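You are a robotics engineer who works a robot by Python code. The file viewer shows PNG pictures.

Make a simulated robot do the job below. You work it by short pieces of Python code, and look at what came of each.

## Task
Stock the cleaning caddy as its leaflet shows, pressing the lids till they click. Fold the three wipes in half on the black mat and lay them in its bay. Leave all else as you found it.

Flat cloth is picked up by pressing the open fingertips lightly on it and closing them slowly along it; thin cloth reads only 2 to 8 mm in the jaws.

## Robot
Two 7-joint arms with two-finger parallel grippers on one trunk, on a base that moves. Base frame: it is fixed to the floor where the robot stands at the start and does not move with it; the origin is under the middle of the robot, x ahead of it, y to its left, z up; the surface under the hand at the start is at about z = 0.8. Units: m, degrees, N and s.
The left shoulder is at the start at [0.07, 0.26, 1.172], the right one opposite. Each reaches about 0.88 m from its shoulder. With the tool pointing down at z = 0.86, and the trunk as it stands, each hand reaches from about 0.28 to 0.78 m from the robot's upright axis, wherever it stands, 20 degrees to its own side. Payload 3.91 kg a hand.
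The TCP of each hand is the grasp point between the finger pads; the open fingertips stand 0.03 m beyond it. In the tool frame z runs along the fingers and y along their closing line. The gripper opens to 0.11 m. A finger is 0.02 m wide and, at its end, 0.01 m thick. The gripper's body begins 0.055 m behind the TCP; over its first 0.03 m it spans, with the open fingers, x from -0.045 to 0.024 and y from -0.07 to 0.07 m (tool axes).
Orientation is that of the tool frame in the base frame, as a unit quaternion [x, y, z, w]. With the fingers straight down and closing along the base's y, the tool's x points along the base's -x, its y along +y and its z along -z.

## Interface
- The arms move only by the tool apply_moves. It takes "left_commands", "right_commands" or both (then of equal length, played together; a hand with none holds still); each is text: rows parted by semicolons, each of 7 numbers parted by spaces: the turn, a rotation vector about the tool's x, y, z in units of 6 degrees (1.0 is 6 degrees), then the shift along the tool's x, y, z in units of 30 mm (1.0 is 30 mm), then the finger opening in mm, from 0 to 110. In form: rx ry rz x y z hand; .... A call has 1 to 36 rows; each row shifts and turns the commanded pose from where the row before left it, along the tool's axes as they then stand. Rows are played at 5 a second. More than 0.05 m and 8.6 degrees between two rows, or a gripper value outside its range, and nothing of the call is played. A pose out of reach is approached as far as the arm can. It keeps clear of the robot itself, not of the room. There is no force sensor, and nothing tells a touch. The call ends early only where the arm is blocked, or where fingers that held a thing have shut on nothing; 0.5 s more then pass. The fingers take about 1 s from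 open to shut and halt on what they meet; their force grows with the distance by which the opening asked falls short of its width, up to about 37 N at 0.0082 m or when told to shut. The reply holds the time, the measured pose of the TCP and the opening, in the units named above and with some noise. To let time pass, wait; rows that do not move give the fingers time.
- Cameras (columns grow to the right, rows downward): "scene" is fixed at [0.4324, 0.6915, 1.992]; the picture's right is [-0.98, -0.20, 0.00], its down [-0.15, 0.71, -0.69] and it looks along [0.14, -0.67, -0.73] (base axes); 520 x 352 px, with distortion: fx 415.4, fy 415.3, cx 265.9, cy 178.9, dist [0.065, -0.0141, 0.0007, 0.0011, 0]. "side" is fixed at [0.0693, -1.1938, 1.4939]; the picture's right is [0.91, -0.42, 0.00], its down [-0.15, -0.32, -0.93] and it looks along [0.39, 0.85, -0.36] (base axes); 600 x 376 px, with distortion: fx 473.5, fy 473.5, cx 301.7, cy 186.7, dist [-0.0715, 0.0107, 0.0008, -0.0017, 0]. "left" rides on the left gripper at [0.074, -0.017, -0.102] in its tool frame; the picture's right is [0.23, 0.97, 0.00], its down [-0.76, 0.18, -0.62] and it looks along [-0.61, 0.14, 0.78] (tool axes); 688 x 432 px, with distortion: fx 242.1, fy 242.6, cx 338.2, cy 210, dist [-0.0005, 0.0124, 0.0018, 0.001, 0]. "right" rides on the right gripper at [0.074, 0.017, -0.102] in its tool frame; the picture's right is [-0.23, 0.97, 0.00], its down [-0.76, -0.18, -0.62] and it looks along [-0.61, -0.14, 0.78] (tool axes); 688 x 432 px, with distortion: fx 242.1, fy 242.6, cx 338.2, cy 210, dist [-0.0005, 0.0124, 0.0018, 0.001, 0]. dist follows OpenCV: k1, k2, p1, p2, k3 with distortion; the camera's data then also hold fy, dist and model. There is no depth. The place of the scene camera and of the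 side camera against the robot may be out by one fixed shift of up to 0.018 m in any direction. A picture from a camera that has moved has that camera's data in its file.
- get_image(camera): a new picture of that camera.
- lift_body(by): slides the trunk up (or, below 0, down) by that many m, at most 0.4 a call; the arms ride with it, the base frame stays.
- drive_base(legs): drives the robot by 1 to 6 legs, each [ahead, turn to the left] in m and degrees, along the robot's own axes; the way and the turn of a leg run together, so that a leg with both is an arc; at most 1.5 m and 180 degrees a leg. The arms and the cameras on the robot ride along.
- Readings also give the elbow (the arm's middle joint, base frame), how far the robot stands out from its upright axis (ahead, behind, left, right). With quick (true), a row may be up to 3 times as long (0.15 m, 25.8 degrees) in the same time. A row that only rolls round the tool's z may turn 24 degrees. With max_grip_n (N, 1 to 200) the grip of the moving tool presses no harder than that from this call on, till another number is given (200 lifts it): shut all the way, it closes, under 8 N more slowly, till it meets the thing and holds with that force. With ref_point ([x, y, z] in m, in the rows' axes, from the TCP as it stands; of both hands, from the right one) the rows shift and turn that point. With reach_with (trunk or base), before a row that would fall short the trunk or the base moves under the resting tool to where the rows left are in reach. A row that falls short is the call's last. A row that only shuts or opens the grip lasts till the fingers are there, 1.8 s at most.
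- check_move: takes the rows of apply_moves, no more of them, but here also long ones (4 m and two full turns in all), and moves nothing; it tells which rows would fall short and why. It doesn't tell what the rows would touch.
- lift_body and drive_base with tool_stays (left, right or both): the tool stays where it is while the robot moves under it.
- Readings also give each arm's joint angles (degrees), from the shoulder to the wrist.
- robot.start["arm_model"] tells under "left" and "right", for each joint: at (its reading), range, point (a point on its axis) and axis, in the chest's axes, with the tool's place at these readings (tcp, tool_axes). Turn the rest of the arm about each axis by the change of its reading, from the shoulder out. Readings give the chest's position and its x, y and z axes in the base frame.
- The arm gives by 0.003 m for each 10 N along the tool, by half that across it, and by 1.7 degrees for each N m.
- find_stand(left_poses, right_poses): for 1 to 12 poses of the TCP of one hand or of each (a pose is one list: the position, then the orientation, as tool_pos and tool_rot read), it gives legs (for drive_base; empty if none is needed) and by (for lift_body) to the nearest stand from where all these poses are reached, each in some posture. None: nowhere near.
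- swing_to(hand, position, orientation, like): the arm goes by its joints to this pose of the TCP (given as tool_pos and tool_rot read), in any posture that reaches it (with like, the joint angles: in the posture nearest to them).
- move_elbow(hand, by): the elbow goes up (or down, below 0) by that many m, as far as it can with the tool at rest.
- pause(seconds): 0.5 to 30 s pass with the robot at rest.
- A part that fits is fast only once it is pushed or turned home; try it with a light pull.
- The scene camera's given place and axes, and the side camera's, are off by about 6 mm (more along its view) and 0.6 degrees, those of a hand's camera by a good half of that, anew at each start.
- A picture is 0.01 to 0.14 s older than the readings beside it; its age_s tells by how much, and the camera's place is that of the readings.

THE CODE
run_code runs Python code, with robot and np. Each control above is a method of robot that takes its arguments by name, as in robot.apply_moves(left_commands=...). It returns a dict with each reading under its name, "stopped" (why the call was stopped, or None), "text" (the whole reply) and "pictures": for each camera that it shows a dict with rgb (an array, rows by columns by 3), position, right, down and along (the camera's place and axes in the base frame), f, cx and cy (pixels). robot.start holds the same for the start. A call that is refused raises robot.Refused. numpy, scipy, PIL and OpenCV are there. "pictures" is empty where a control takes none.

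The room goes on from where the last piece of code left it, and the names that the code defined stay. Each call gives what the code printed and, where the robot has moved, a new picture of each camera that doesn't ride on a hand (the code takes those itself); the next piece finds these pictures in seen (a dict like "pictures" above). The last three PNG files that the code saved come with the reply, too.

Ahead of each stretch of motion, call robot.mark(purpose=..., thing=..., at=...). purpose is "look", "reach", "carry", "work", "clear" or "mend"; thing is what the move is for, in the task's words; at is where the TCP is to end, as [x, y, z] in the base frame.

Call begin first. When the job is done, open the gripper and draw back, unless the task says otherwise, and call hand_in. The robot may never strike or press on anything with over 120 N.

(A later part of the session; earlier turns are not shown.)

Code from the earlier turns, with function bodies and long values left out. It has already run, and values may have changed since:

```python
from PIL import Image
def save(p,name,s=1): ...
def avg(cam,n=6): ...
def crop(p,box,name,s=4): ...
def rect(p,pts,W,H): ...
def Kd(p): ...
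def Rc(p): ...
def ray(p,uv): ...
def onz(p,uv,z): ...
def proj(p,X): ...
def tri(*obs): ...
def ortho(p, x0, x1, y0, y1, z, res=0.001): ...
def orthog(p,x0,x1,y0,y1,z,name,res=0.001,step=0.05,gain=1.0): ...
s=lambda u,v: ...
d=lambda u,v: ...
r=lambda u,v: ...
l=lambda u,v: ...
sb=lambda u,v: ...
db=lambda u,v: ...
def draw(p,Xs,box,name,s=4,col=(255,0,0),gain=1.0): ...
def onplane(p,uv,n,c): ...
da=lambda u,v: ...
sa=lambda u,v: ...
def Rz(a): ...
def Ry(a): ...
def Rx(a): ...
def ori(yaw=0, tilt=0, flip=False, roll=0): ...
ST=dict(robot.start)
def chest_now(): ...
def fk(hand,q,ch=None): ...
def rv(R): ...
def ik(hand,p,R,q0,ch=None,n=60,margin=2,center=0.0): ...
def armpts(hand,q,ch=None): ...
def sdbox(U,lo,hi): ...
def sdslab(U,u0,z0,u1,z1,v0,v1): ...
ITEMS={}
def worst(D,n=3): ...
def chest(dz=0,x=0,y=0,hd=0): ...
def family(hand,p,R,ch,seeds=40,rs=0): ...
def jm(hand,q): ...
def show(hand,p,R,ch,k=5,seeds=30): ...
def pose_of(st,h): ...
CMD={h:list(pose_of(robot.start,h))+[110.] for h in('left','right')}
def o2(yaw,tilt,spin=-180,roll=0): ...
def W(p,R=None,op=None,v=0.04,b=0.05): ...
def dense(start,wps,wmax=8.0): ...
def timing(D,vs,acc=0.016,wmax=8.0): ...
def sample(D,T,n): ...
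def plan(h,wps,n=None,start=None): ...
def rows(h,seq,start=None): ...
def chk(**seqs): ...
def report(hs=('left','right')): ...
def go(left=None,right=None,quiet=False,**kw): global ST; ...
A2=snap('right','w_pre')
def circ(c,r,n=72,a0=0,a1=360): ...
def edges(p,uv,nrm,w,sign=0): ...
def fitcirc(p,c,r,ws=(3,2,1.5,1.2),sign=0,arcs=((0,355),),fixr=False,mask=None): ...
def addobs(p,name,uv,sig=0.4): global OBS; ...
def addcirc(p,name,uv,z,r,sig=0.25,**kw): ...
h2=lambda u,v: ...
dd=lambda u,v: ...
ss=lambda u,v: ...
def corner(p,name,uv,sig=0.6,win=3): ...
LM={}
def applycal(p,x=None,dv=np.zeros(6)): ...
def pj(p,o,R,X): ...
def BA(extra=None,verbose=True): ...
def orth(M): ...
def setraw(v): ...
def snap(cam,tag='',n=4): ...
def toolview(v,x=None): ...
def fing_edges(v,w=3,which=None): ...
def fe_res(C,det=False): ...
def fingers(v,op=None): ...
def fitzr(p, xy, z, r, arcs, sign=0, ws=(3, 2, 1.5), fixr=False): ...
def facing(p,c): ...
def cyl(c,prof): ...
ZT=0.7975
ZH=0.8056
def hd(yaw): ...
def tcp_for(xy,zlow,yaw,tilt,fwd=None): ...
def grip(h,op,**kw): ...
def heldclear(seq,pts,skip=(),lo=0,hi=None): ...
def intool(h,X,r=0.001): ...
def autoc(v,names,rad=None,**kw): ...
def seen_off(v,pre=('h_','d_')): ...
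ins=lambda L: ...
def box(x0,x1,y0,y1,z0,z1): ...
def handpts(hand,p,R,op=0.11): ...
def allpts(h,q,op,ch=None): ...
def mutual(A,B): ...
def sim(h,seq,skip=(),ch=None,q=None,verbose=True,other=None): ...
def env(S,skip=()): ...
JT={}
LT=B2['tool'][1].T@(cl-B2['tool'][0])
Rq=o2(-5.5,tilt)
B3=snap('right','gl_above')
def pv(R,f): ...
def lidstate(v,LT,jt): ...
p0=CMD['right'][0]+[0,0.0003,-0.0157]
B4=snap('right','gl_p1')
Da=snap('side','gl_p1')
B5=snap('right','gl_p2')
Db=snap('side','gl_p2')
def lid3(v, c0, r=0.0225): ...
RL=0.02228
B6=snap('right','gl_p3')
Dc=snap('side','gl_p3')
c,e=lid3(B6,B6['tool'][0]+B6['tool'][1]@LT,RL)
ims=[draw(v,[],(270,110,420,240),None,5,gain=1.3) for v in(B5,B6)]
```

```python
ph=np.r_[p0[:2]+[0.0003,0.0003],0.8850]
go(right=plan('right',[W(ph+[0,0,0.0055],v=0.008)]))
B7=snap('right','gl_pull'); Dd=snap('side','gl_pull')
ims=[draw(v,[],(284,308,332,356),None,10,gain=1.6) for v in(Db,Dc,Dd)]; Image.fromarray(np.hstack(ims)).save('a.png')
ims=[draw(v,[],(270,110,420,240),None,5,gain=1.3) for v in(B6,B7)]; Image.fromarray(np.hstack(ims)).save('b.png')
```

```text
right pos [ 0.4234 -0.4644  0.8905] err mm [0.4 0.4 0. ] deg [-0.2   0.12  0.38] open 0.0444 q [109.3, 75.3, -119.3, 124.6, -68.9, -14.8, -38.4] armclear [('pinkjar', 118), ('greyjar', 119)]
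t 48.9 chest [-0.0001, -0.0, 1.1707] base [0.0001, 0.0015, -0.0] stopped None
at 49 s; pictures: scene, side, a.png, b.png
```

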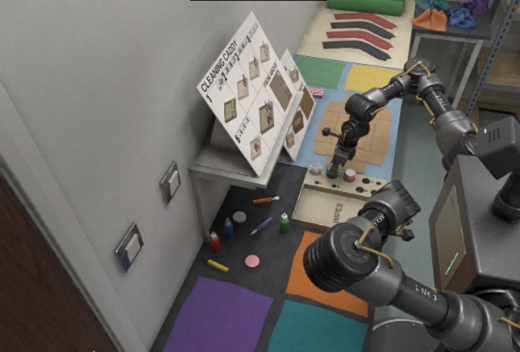

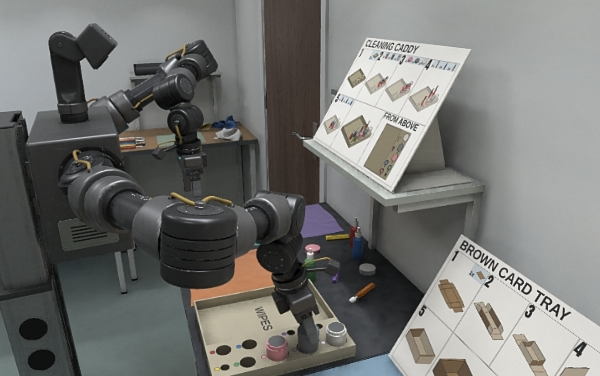

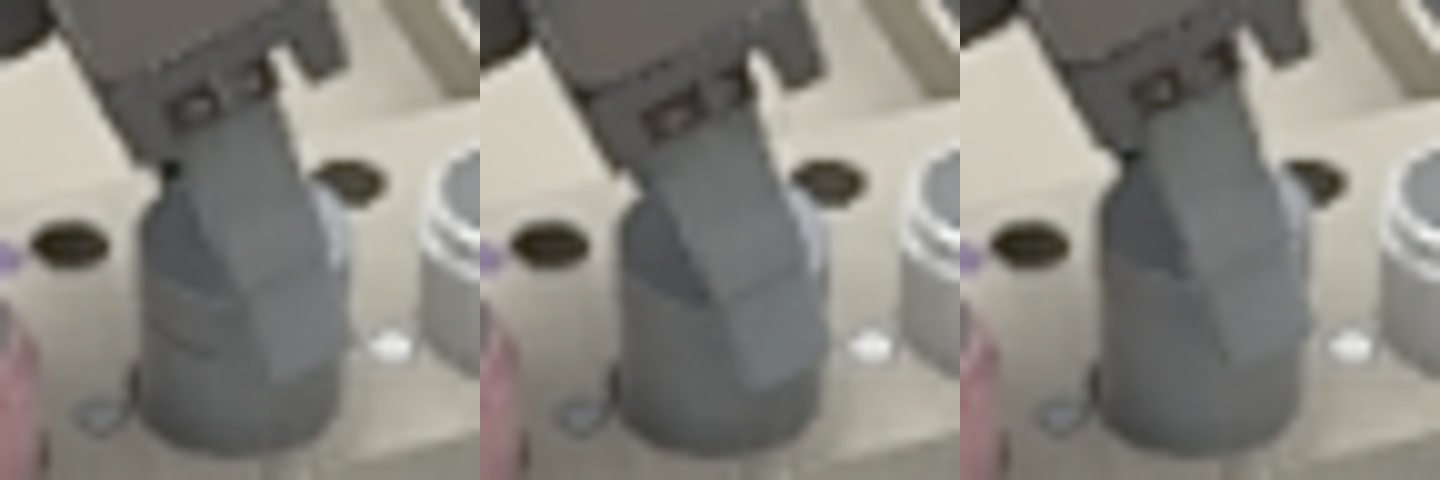

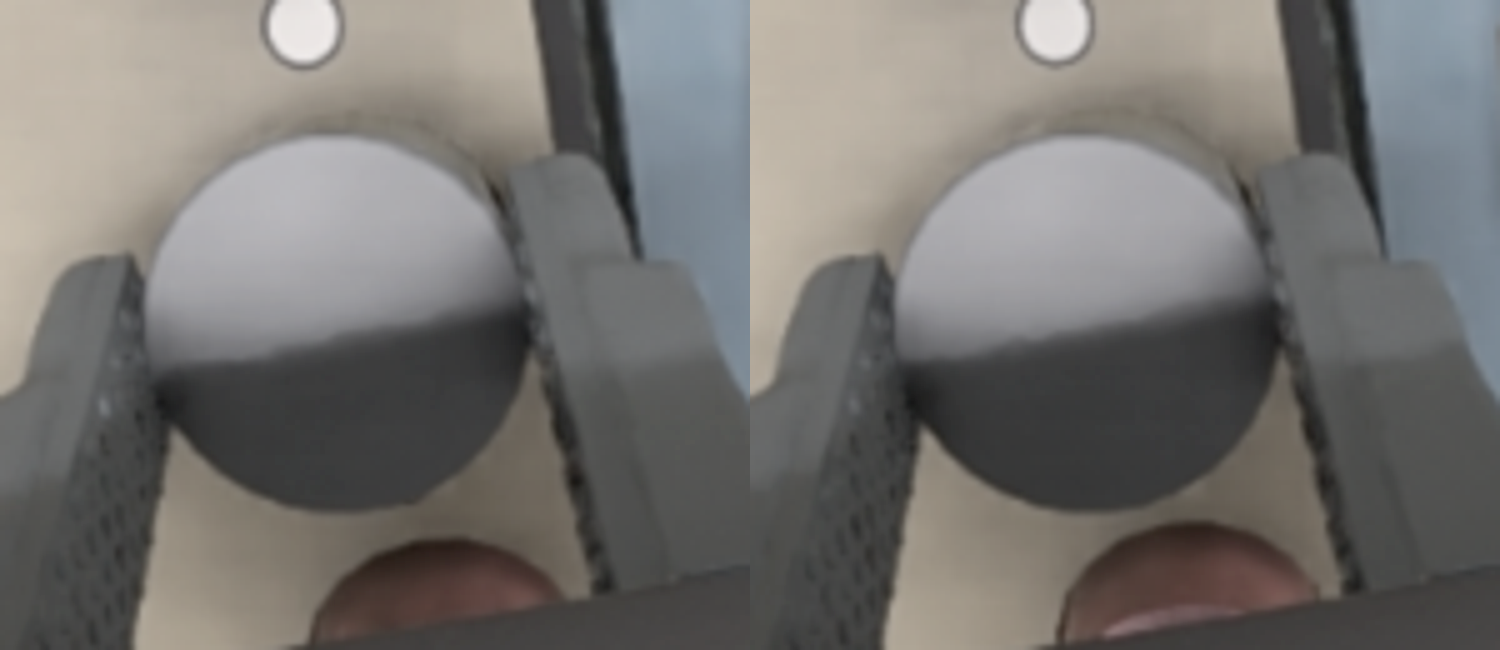

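```python
go(right=plan('right',[W(ph,v=0.005)]))
robot.mark(purpose='clear',thing='grey lid',at=list(ph+[0,0,0.05]))
grip('right',62,quiet=True)
B8=snap('right','gl_rel'); c,e=lid3(B8,B8['tool'][0]+B8['tool'][1]@LT,RL); print(c,e)
del ITEMS['greylid']; ITEMS['greyjar']=(*LM['h_grey'][:2],.023,.866)
p=CMD['right'][0]
for yaw,tilt in((15,34),(22,35),(8,33)):
    g=tcp_for(LM['l_pink'],0.8003,yaw,tilt,None); g-=hd(yaw)*0.001; Rg=o2(yaw,tilt)
    seq=plan('right',[W(p+[0.003,0,0.045],b=0.03),W([0.49,-0.25,0.955],o2(12,24),b=0.1),W([0.53,-0.085,0.95],o2(yaw,tilt-2),b=0.06),W(g-0.05*Rg[:,2]+[0,0,0.005],Rg,64,b=0.02),W(g,v=0.025)]); sim('right',seq,skip=('caddy','table','greyjar','pinklid'))
```

```text
right pos [ 0.4231 -0.4647  0.8853] err mm [0.1 0.1 0.3] deg [-0.18  0.12  0.26] open 0.0444 q [108.5, 75.3, -119.5, 124.3, -68.0, -15.4, -38.8] armclear [('pinkjar', 113), ('greyjar', 114)]
t 49.6 chest [0.0003, -0.0002, 1.1709] base [0.0, 0.0015, -0.0] stopped None
[ 0.4262 -0.465   0.8656] 0.11996502218266898
right 18 rows; q [  90.    9. -114.   86.  -49.  -28.  -32.] ikerr 0.0002 jm 10 other 90 arm [('shelf', 34), ('rails', 50), ('leaflet', 63)] hand [('green', 31), ('whitejar', 36), ('pinkjar', 44), ('shelf', 47)]
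right 18 rows; q [  88.   12. -112.   87.  -44.  -28.  -43.] ikerr 0.0002 jm 10 other 98 arm [('shelf', 34), ('rails', 55), ('leaflet', 61)] hand [('green', 30), ('whitejar', 36), ('pinkjar', 44), ('shelf', 47)]
right 18 rows; q [  91.    6. -116.   83.  -53.  -27.  -22.] ikerr 0.0002 jm 10 other 77 arm [('shelf', 35), ('rails', 50), ('leaflet', 63)] hand [('green', 33), ('whitejar', 36), ('pinkjar', 44), ('shelf', 46)]
at 50 s; pictures: scene, side
```

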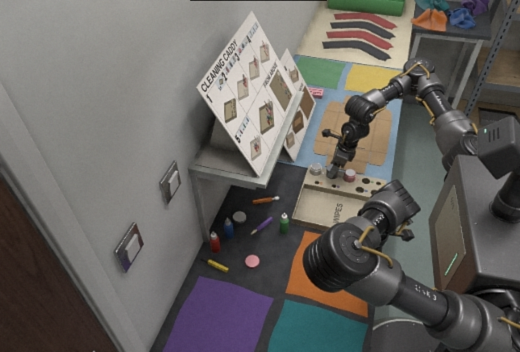

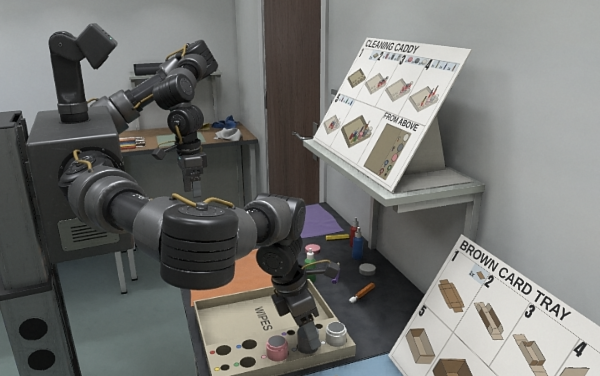

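```python
yaw,tilt=15,34
g=tcp_for(LM['l_pink'],0.8003,yaw,tilt,None); g-=hd(yaw)*0.001; Rg=o2(yaw,tilt)
seq=plan('right',[W(p+[0.003,0,0.045],b=0.03),W([0.49,-0.25,0.955],o2(12,24),b=0.1),W([0.53,-0.085,0.95],o2(yaw,tilt-2),b=0.06),W(g-0.07*Rg[:,2]+[0,0,0.005],Rg,64,b=0.02),W(g-0.03*Rg[:,2],v=0.025)])
robot.mark(purpose='reach',thing='pink lid',at=list(g))
go(right=seq)
B9=snap('right','pl_pre'); S3=snap('scene','pl_pre',6); D4=snap('side','pl_pre',6)
Xs=[addcirc(B9,'l_pink',proj(B9,LM['l_pink']),LM['l_pink'][2],0.0227,sign=-1)]; print(LM['l_pink'])
draw(B9,Xs,(0,0,688,300),'a.png',2,gain=1.3); crop(D4,(250,300,370,376),'b.png',10)
```

```text
right pos [ 0.6209 -0.0461  0.8551] err mm [-0.9  1.3 -0.5] deg [-0.16  0.21 -0.02] open 0.0623 q [93.2, 9.9, -114.1, 91.8, -52.0, -28.4, -26.6] armclear [('shelf', 37), ('rails', 53)]
t 54.1 chest [0.0, 0.0001, 1.171] base [0.0, 0.0015, -0.0] stopped None
pl_pre right l_pink [ 0.6475 -0.0406  0.8094] r 0.0227 e 0.10 71
[ 0.6472 -0.0406  0.8094]
at 54 s; pictures: scene, side, a.png, b.png
```

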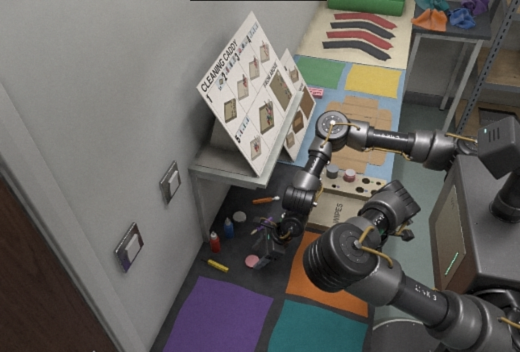

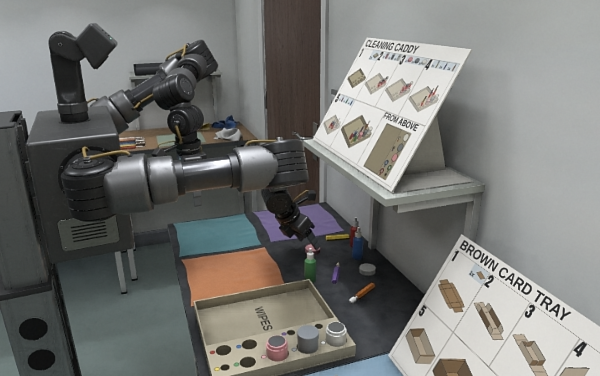

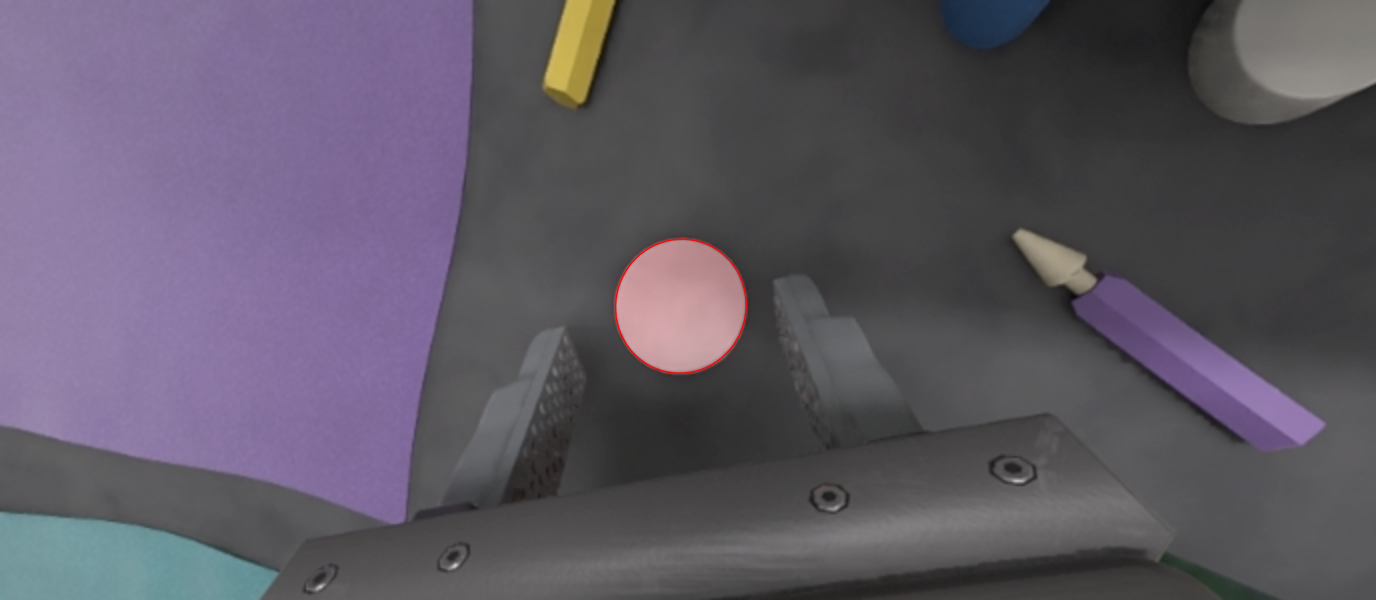

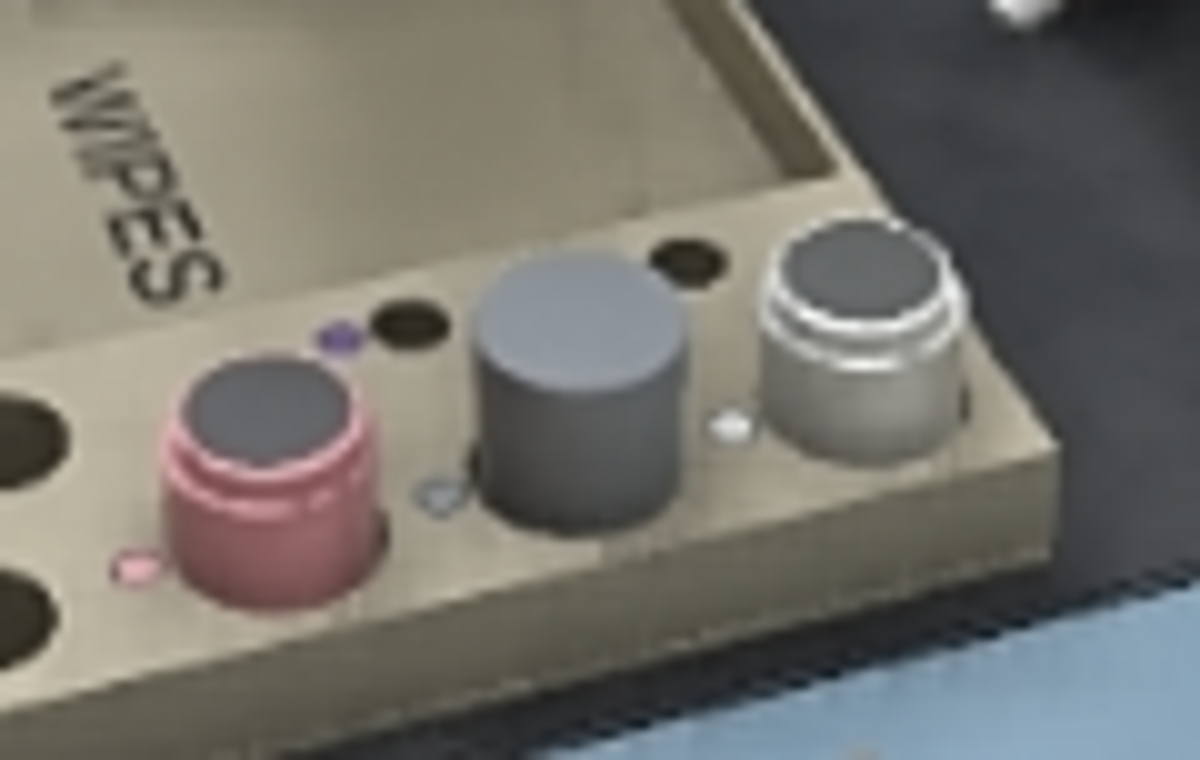

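```python
for k in('pink','white'):
    c0=np.r_[LM['h_'+k][:2],ZH+0.058]; o=[]
    for v,sg in((D4,1),(S3,0)):
        c,r_,e,E=fitcirc(v,c0,0.017,sign=sg,ws=(1.5,1.2,1.0)); print(k,v['cam'],c-c0,r_,e); o.append((v,proj(v,c)))
    X,e=tri(*o); print(k,X-c0,e)
for v in(D4,S3):
    c0=np.r_[LM['h_grey'][:2],0.8656]; c,r_,e,E=fitcirc(v,c0,0.0225,sign=0,ws=(1.5,1.2,1.0)); print('grey lid',v['cam'],c-c0,r_,e)
err=np.array(ST['right_tool_pos'])-CMD['right'][0]
g=tcp_for([0.6474,-0.0406],0.7998,yaw,tilt,None)-hd(yaw)*0.001-err
go(right=plan('right',[W(g,v=0.012)]))
grip('right',0,max_grip_n=37)
B10=snap('right','pl_grip')
cl,r_,e,E=fitcirc(B10,LM['l_pink'],0.0227,sign=-1); LT=B10['tool'][1].T@(cl-B10['tool'][0]); print(cl,r_,e,LT); RL=r_
draw(B10,[circ(cl,r_)],(200,80,480,260),'a.png',4);
```

```text
pink side [-0.0024 -0.0016  0.    ] 0.016906673982265523 0.08878651538277345
pink scene [-0.0016  0.002   0.    ] 0.01844418945811168 0.0944759043007976
pink [-0.0017  0.0003 -0.0017] [0.0, 0.0]
white side [-0.002  -0.0016  0.    ] 0.01640482985946438 0.12993399962697938
white scene [-0.0003  0.0011  0.    ] 0.015330334219306239 0.17110650820451523
white [-0.0006 -0.0001 -0.0013] [0.4, 0.4]
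grey lid side [0.0017 0.0008 0.    ] 0.022493027467734482 0.11722995033348017
grey lid scene [ 0.0021 -0.0005  0.    ] 0.022498660469392365 0.15794499196283
right pos [ 0.639  -0.0435  0.8303] err mm [-0.1  0.8 -0.5] deg [-0.16  0.21 -0.02] open 0.0623 q [90.3, 8.6, -115.3, 85.4, -48.0, -27.4, -31.6] armclear [('shelf', 44), ('rails', 50)]
t 55.1 chest [0.0003, -0.0, 1.171] base [0.0, 0.0015, -0.0] stopped None
right pos [ 0.6383 -0.0436  0.8303] err mm [-0.8  0.7 -0.5] deg [-0.16  0.21 -0.02] open 0.0444 q [90.3, 8.7, -115.2, 85.6, -48.0, -27.5, -31.5] armclear [('shelf', 44), ('rails', 51)]
t 56.3 chest [0.0002, -0.0, 1.171] base [0.0, 0.0015, -0.0] stopped None
[ 0.6466 -0.0412  0.8094] 0.022641808035451117 0.1331323557727651 [-0.0044 -0.0002  0.0222]
at 56 s; pictures: scene, side, a.png
```

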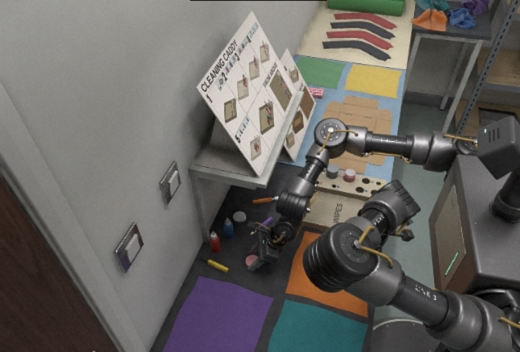

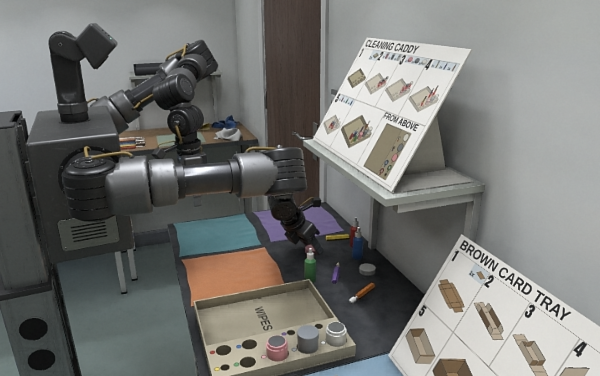

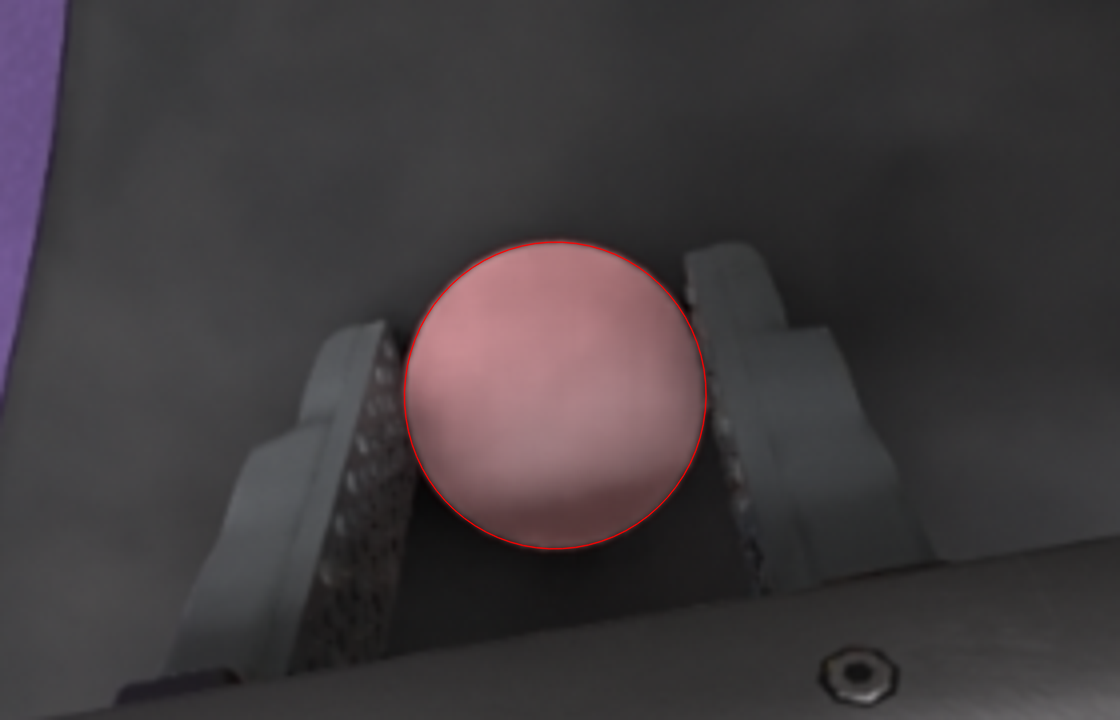

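```python
JT['pink']=np.r_[LM['h_pink'][:2]+[-0.0016,0.0003],ZH+0.058]; JT['white']=np.r_[LM['h_white'][:2]+[-0.0008,0.0002],ZH+0.058]
del ITEMS['pinklid']
yq=28; Rq=o2(yq,tilt); top=JT['pink']+[0,0,0.018]; ab=top-Rq@LT
JP=intool('right',circ(np.r_[cl[:2],ZT],0.0227,16))
seq=plan('right',[W(g+[-0.02,-0.005,0.035],b=0.03),W([0.52,-0.10,0.935],b=0.06),W([0.475,-0.27,0.94],o2(24,tilt),b=0.12),W(ab+[0.004,0.008,0.035],Rq,b=0.025),W(ab,v=0.015)])
sim('right',[(a,b,45) for a,b,_ in seq],skip=('table',)); heldclear(seq,JP,('table',)); chk(right=seq)
```

```text
right 18 rows; q [ 107.  104. -114.  134.  -53.   -8.  -93.] ikerr 0.0002 jm 3 other 88 arm [('shelf', 34), ('rails', 49), ('leaflet', 63)] hand [('pinkjar', 7), ('greyjar', 24), ('green', 25), ('caddy', 43)]
held [('pinkjar', 3), ('greyjar', 21), ('green', 25), ('caddy', 39)]
right every row is in reach
at 56 s; pictures: scene, side
```

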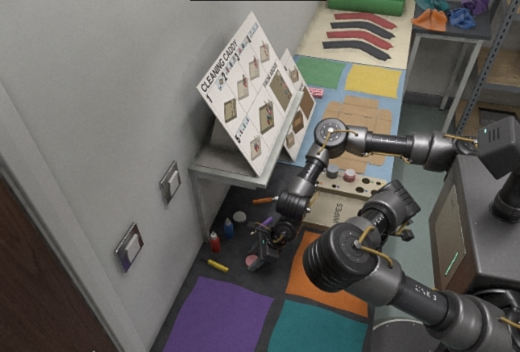

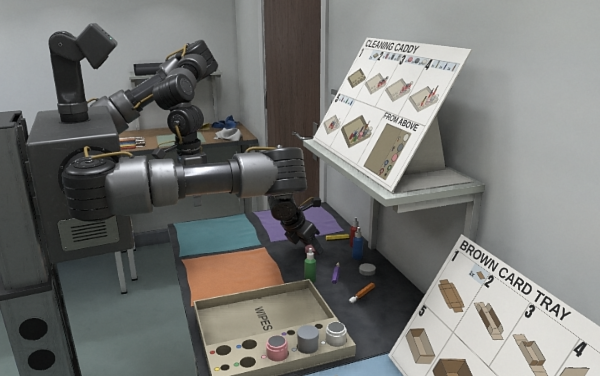

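```python
yq=35; Rq=o2(yq,tilt); ab=top-Rq@LT
seq=plan('right',[W(g+[-0.02,-0.005,0.035],b=0.03),W([0.52,-0.09,0.94],b=0.05),W([0.485,-0.33,0.945],o2(32,tilt),b=0.12),W(ab+[0.006,0.006,0.035],Rq,b=0.025),W(ab,v=0.015)])
sim('right',[(a,b,45) for a,b,_ in seq],skip=('table',)); heldclear(seq,JP,('table',))
robot.mark(purpose='carry',thing='pink lid',at=list(ab-[0,0,0.016]))
go(right=seq)
B11=snap('right','pl_above'); D2=snap('side','pl_above')
Xs=autoc(B11,['h_orange','d_orange','h_purple','d_purple']); off=seen_off(B11)
cl2,r_,e,E=fitcirc(B11,B11['tool'][0]+B11['tool'][1]@LT,0.0227,sign=0); print('lid-jar',cl2-off-JT['pink'],r_,e,B11['tool'][1].T@(cl2-B11['tool'][0]))
draw(B11,Xs+[circ(cl2,r_)],(150,0,550,280),'a.png',3.5)
draw(D2,cyl(JT['pink'],[(ZH+.058,.0195)]),(254,316,302,364),'b.png',17.5,gain=1.5);
```

```text
right 18 rows; q [ 105.  104. -113.  131.  -53.   -2. -101.] ikerr 0.0002 jm 10 other 81 arm [('shelf', 34), ('rails', 49), ('leaflet', 63)] hand [('pinkjar', 7), ('greyjar', 22), ('green', 26), ('caddy', 43)]
held [('pinkjar', 3), ('greyjar', 21), ('green', 22), ('caddy', 39)]
right pos [ 0.3525 -0.4639  0.9026] err mm [-0.8 -0.2  0.1] deg [-0.09 -0.08  0.39] open 0.0444 q [105.6, 103.8, -113.3, 130.8, -52.5, -2.5, -101.0] armclear [('pinkjar', 125), ('caddy', 149)]
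t 60.5 chest [0.0001, -0.0002, 1.1723] base [0.0, 0.0015, -0.0] stopped None
pl_above right h_orange [ 0.4776 -0.4134  0.8293] r 0.0090 e 0.08 57
pl_above right d_orange [ 0.4619 -0.4118  0.8296] r 0.0057 e 0.08 71
pl_above right h_purple [ 0.4131 -0.4073  0.8293] r 0.0090 e 0.08 71
pl_above right d_purple [ 0.3975 -0.4058  0.8295] r 0.0056 e 0.07 71
offs [[-0.9, 0.4], [-0.8, 0.4], [-0.7, 0.4], [-0.6, 0.4]]
lid-jar [-0.0002 -0.0006  0.0181] 0.02219987601924307 0.19972091253085186 [-0.0045 -0.0003  0.0221]
at 61 s; pictures: scene, side, a.png, b.png
```

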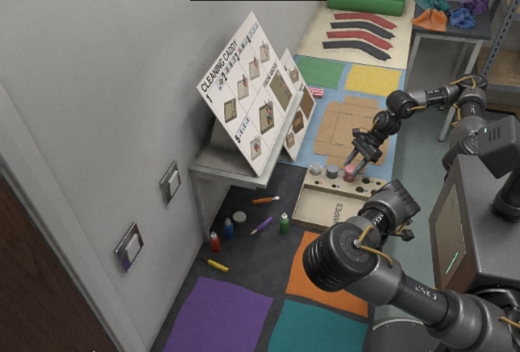

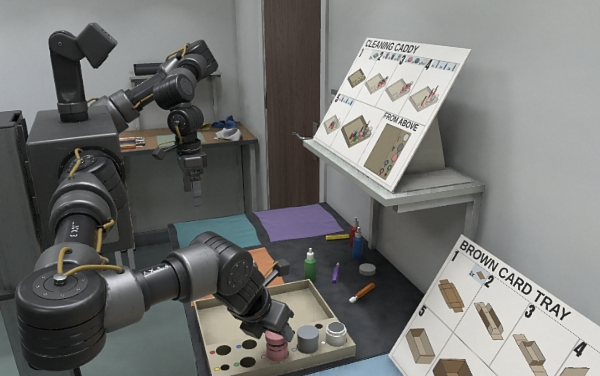

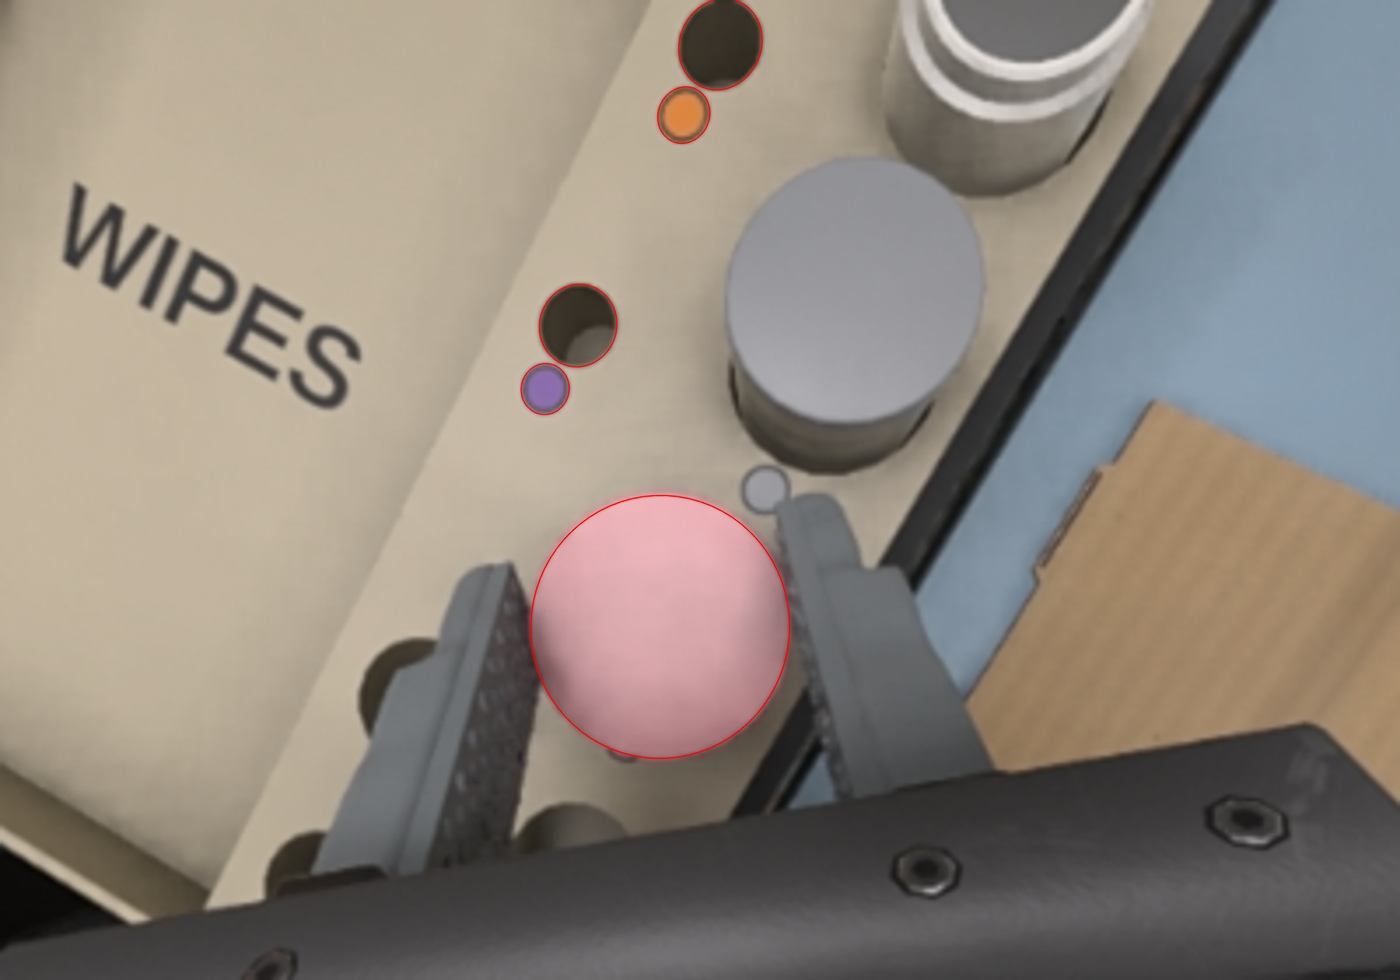

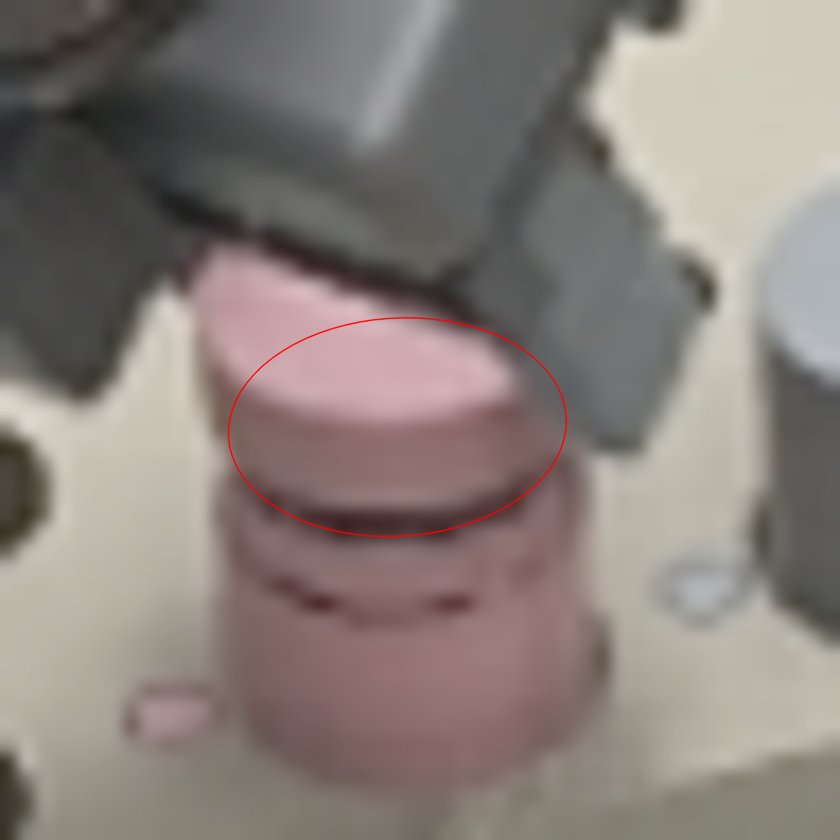

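```python
robot.mark(purpose='work',thing='pink lid',at=list(CMD['right'][0]-[0,0,0.016]))
RL=r_
p0=CMD['right'][0]+[0.0007,0.0003,-0.0161]
go(right=plan('right',[W(p0+[0,0,0.009],v=0.006,b=0.002),W(p0+pv(Rq,5),v=0.004)]))
B12=snap('right','pl_p1'); Da=snap('side','pl_p1')
c,e=lid3(B12,B12['tool'][0]+B12['tool'][1]@LT,RL); print(c,B12['tool'][1].T@(c-B12['tool'][0]),e)
draw(Da,[],(254,316,302,364),'b.png',14,gain=1.5);
```

```text
right pos [ 0.3539 -0.4628  0.8875] err mm [-0.4  0.4  2.4] deg [-0.16 -0.22  0.35] open 0.0444 q [104.0, 103.0, -116.5, 129.5, -48.2, -4.0, -103.3] armclear [('pinkjar', 110), ('caddy', 134)]
t 61.7 chest [-0.0005, 0.0007, 1.1725] base [0.0, 0.0015, -0.0] stopped None
[ 0.3609 -0.4576  0.8666] [-0.0045 -0.0002  0.0222] 0.1955966814595523
at 62 s; pictures: scene, side, b.png
```

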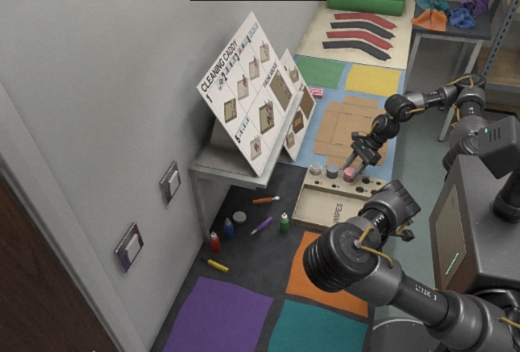

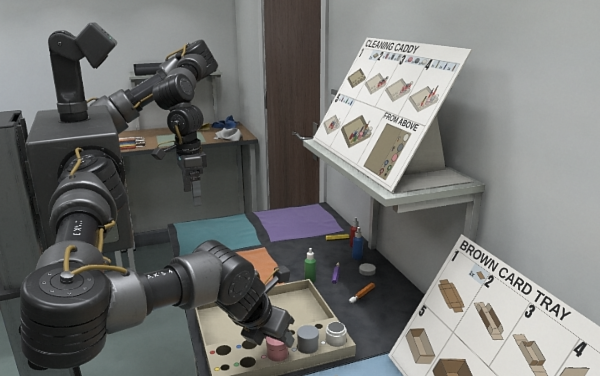

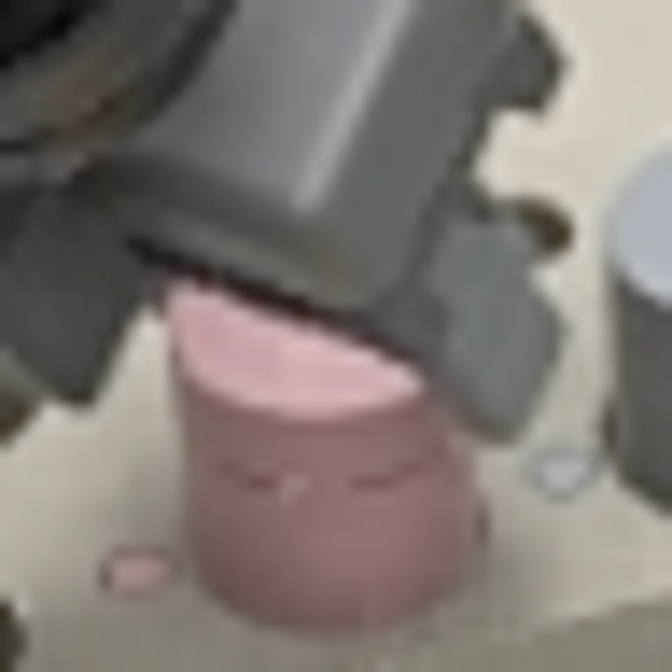

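```python
go(right=plan('right',[W(p0+pv(Rq,52),v=0.005)]))
B13=snap('right','pl_p2'); Db=snap('side','pl_p2')
c,e=lid3(B13,B13['tool'][0]+B13['tool'][1]@LT,RL); print(c,B13['tool'][1].T@(c-B13['tool'][0]),e)
ims=[draw(v,[],(254,316,302,364),None,14,gain=1.5) for v in(Da,Db)]; Image.fromarray(np.hstack(ims)).save('a.png')
```

```text
right pos [ 0.3548 -0.4619  0.8855] err mm [-2.2 -0.5 12.3] deg [-0.08 -1.07  0.18] open 0.0444 q [103.4, 102.7, -117.4, 129.1, -46.2, -4.5, -104.1] armclear [('pinkjar', 107), ('caddy', 131)]
t 62.7 chest [-0.003, 0.0018, 1.1726] base [-0.0001, 0.0015, -0.0] stopped None
[ 0.3622 -0.4568  0.8654] [-0.0041 -0.0001  0.0216] 0.1878970986431968
at 63 s; pictures: scene, side, a.png
```

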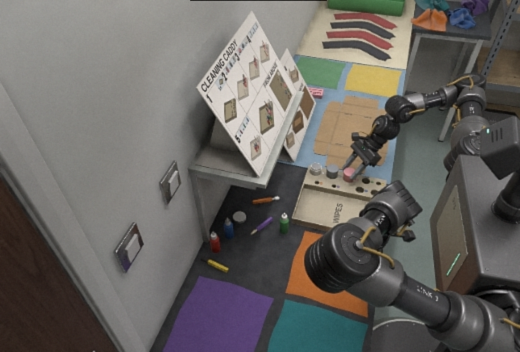

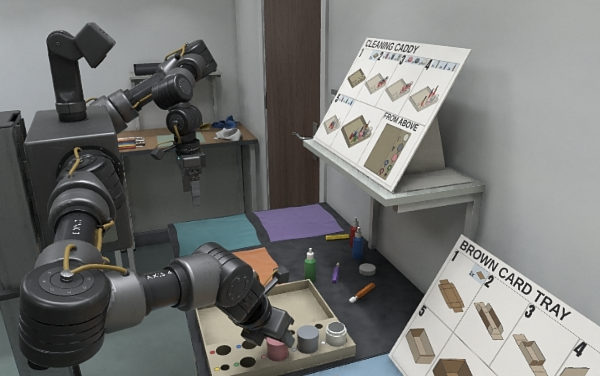

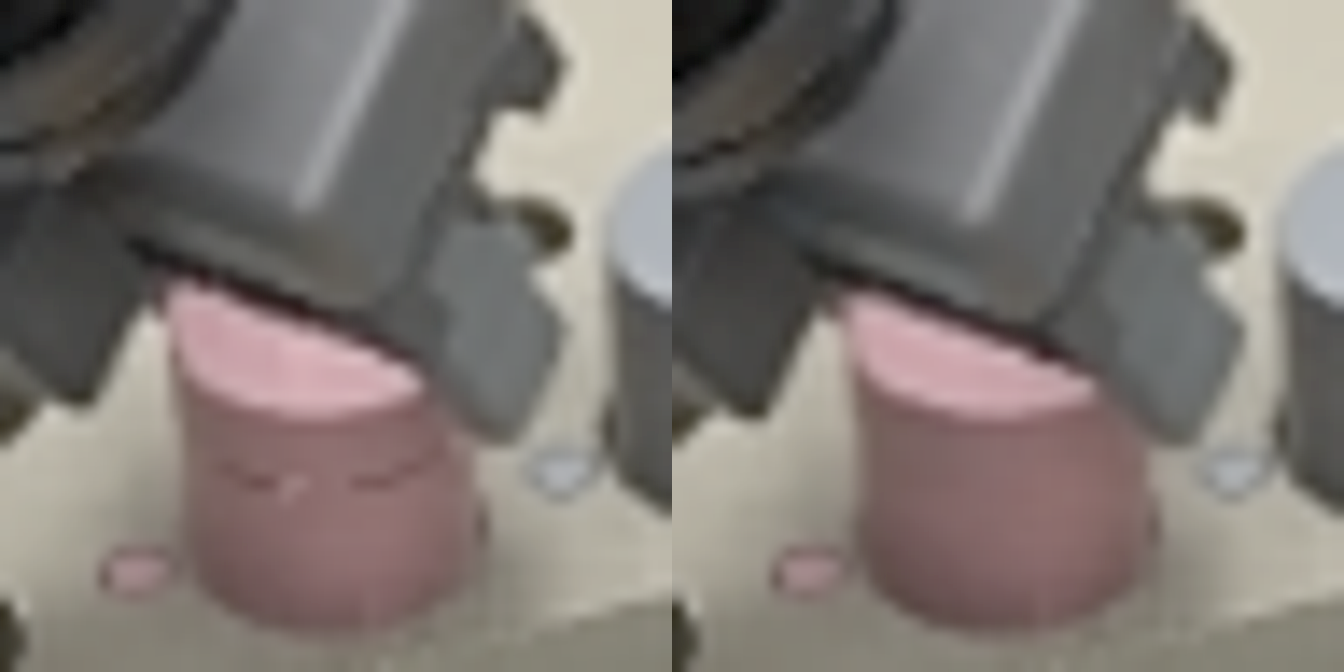

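```python
ph=np.r_[p0[:2]+[0.0006,0.0002],0.8858]
go(right=plan('right',[W(ph+[0,0,0.005],v=0.008)]))
Dc=snap('side','pl_pull')
ims=[draw(v,[],(254,316,302,364),None,14,gain=1.5) for v in(Db,Dc)]; Image.fromarray(np.hstack(ims)).save('a.png')
ITEMS['pinkjar']=(*LM['h_pink'][:2],.023,.866)
ITEMS['whitelid']=(*LM['l_white'][:2],.023,.81)
for yaw,tilt in((25,45),(30,45),(35,45),(30,48),(38,48)):
    g=tcp_for(LM['l_white'],0.7998,yaw,tilt,None); Rg=o2(yaw,tilt); print(yaw,tilt)
    seq=plan('right',[W(ph+[0.006,0.003,0.05],b=0.03),W([0.53,-0.37,0.93],o2(32,tilt-3),b=0.08),W(g+hd(yaw)*-0.09+[0,0,0.04],Rg,64,b=0.04),W(g-0.02*Rg[:,2]),W(g,v=0.025)],start=[ph,Rq,62]); sim('right',seq,skip=('caddy','table','pinkjar','whitelid'))
```

```text
right pos [ 0.3541 -0.463   0.8906] err mm [-0.5  0.2 -0.2] deg [-0.16 -0.1   0.26] open 0.0444 q [103.4, 103.0, -115.0, 129.9, -49.0, -3.8, -102.5] armclear [('pinkjar', 113), ('caddy', 137)]
t 63.8 chest [0.0001, -0.0002, 1.1722] base [0.0, 0.0015, -0.0] stopped None
25 45
right 15 rows; q [  84.   33. -113.   79.  -20.  -15.  -75.] ikerr 0.0002 jm 12 other 241 arm [('green', 48), ('shelf', 53), ('leaflet', 81)] hand [('greyjar', 15), ('green', 25), ('blue', 26), ('whitejar', 40)]
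30 45
right 15 rows; q [  83.   34. -113.   77.  -19.  -10.  -79.] ikerr 0.0002 jm 12 other 241 arm [('shelf', 51), ('green', 56), ('leaflet', 80)] hand [('greyjar', 15), ('blue', 29), ('green', 37), ('whitejar', 40)]
35 45
right 15 rows; q [  83.   34. -113.   75.  -18.   -4.  -84.] ikerr 0.0002 jm 12 other 241 arm [('shelf', 49), ('green', 66), ('leaflet', 77)] hand [('greyjar', 15), ('blue', 32), ('whitejar', 40), ('green', 48)]
30 48
right 15 rows; q [  83.   35. -114.   79.  -14.  -11.  -81.] ikerr 0.0002 jm 12 other 241 arm [('green', 54), ('shelf', 66), ('baywall', 82)] hand [('greyjar', 14), ('blue', 29), ('green', 37), ('whitejar', 41)]
38 48
right 15 rows; q [  82.   35. -114.   75.  -13.   -2.  -87.] ikerr 0.0002 jm 12 other 241 arm [('shelf', 60), ('green', 70), ('rails', 81)] hand [('greyjar', 14), ('blue', 34), ('whitejar', 41), ('wall', 49)]
at 64 s; pictures: scene, side, a.png
```

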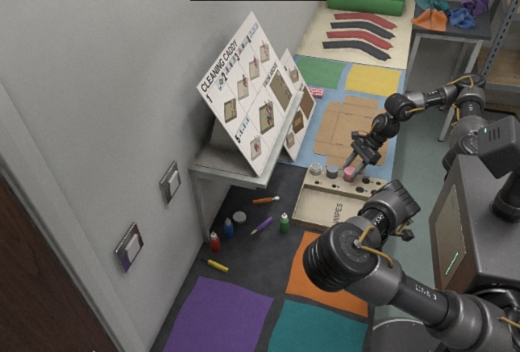

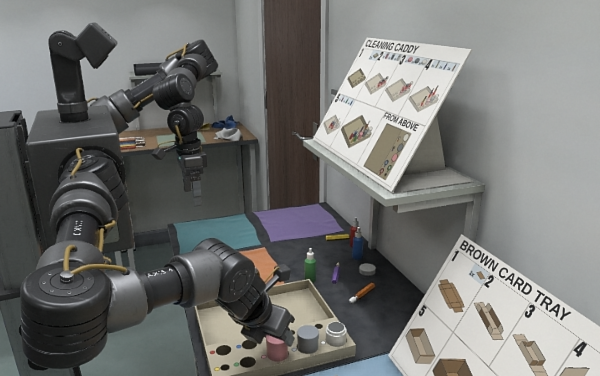

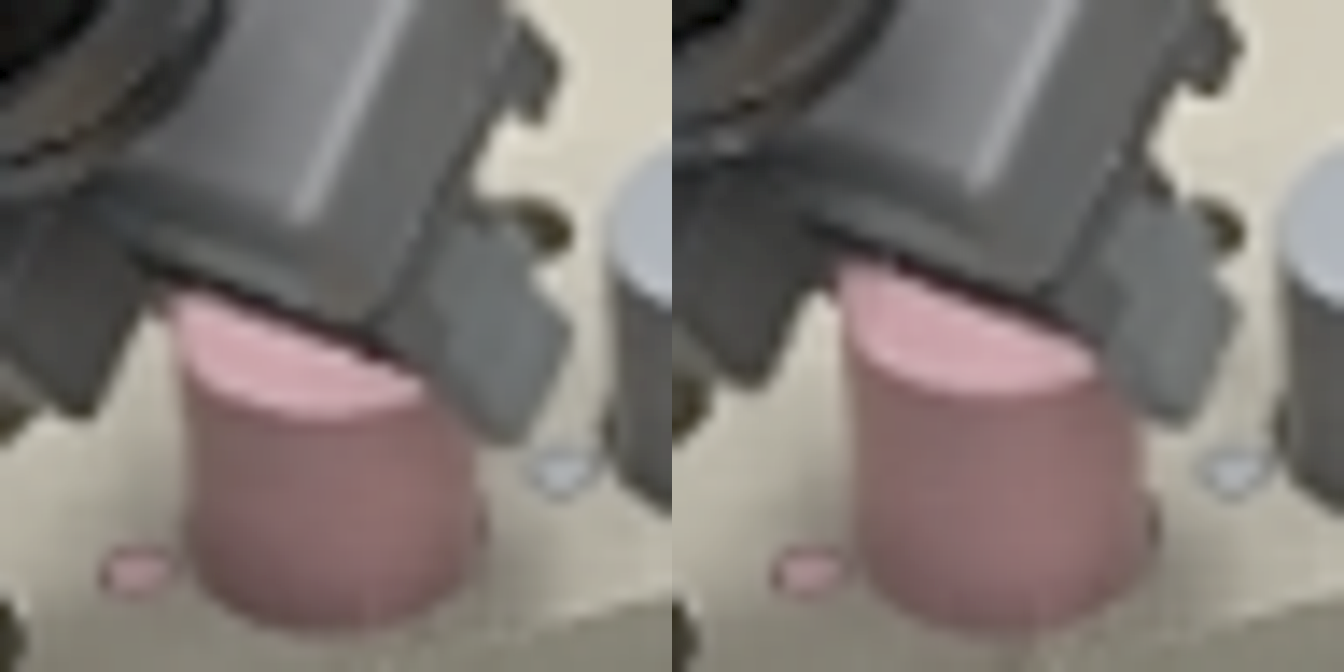

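```python
go(right=plan('right',[W(ph,v=0.005)]),quiet=True)
robot.mark(purpose='clear',thing='pink lid',at=list(ph+[0,0,0.05]))
grip('right',62,quiet=True)
def addbrush(k,a,b):
    for i,t in enumerate(np.linspace(0,1,9)): ITEMS[k+'B%d'%i]=(*(np.array(a)*(1-t)+np.array(b)*t)[:2],.008,.812)
def delbrush(k):
    for i in range(9): ITEMS.pop(k+'B%d'%i,None)
z4=lambda u,v:np.array([u,v])/4-.5
addbrush('or',onz(A2,z4(755,300),.804),onz(A2,z4(990,585),.804)); addbrush('pu',onz(A2,z4(668,672),.804),LM['pb_tip'])
yaw,tilt=30,45
g=tcp_for(LM['l_white'],0.7998,yaw,tilt,None); Rg=o2(yaw,tilt)
seq=plan('right',[W(ph+[0.004,0.002,0.055],b=0.03),W([0.53,-0.37,0.93],o2(32,tilt-3),b=0.08),W(g+hd(yaw)*-0.09+[0,0,0.05],Rg,64,b=0.04),W(g-0.03*Rg[:,2],v=0.03)]); sim('right',seq,skip=('caddy','table','pinkjar'))
robot.mark(purpose='reach',thing='white lid',at=list(g))
go(right=seq)
B14=snap('right','wl_pre'); D5=snap('side','wl_pre')
Xs=[addcirc(B14,'l_white',proj(B14,LM['l_white']),LM['l_white'][2],0.0227,sign=-1)]; print(LM['l_white'])
draw(B14,Xs,(0,0,688,300),'a.png',2,gain=1.5);
```

```text
right 15 rows; q [  86.   38. -112.   84.  -21.  -12.  -79.] ikerr 0.0002 jm 12 other 241 arm [('shelf', 45), ('green', 62), ('leaflet', 73)] hand [('greyjar', 15), ('whitelid', 19), ('orB0', 24), ('puB4', 28)]
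right pos [ 0.7025 -0.2298  0.8484] err mm [-0.4  1.  -0.9] deg [-0.27  0.25  0.16] open 0.0626 q [85.5, 37.9, -111.4, 84.1, -22.0, -12.4, -78.9] armclear [('shelf', 51), ('green', 62)]
t 68.6 chest [0.0003, -0.0001, 1.1725] base [0.0, 0.0015, -0.0] stopped None
wl_pre right l_white [ 0.7339 -0.2128  0.8093] r 0.0227 e 0.10 68
[ 0.7335 -0.2131  0.8093]
at 69 s; pictures: scene, side, a.png
```

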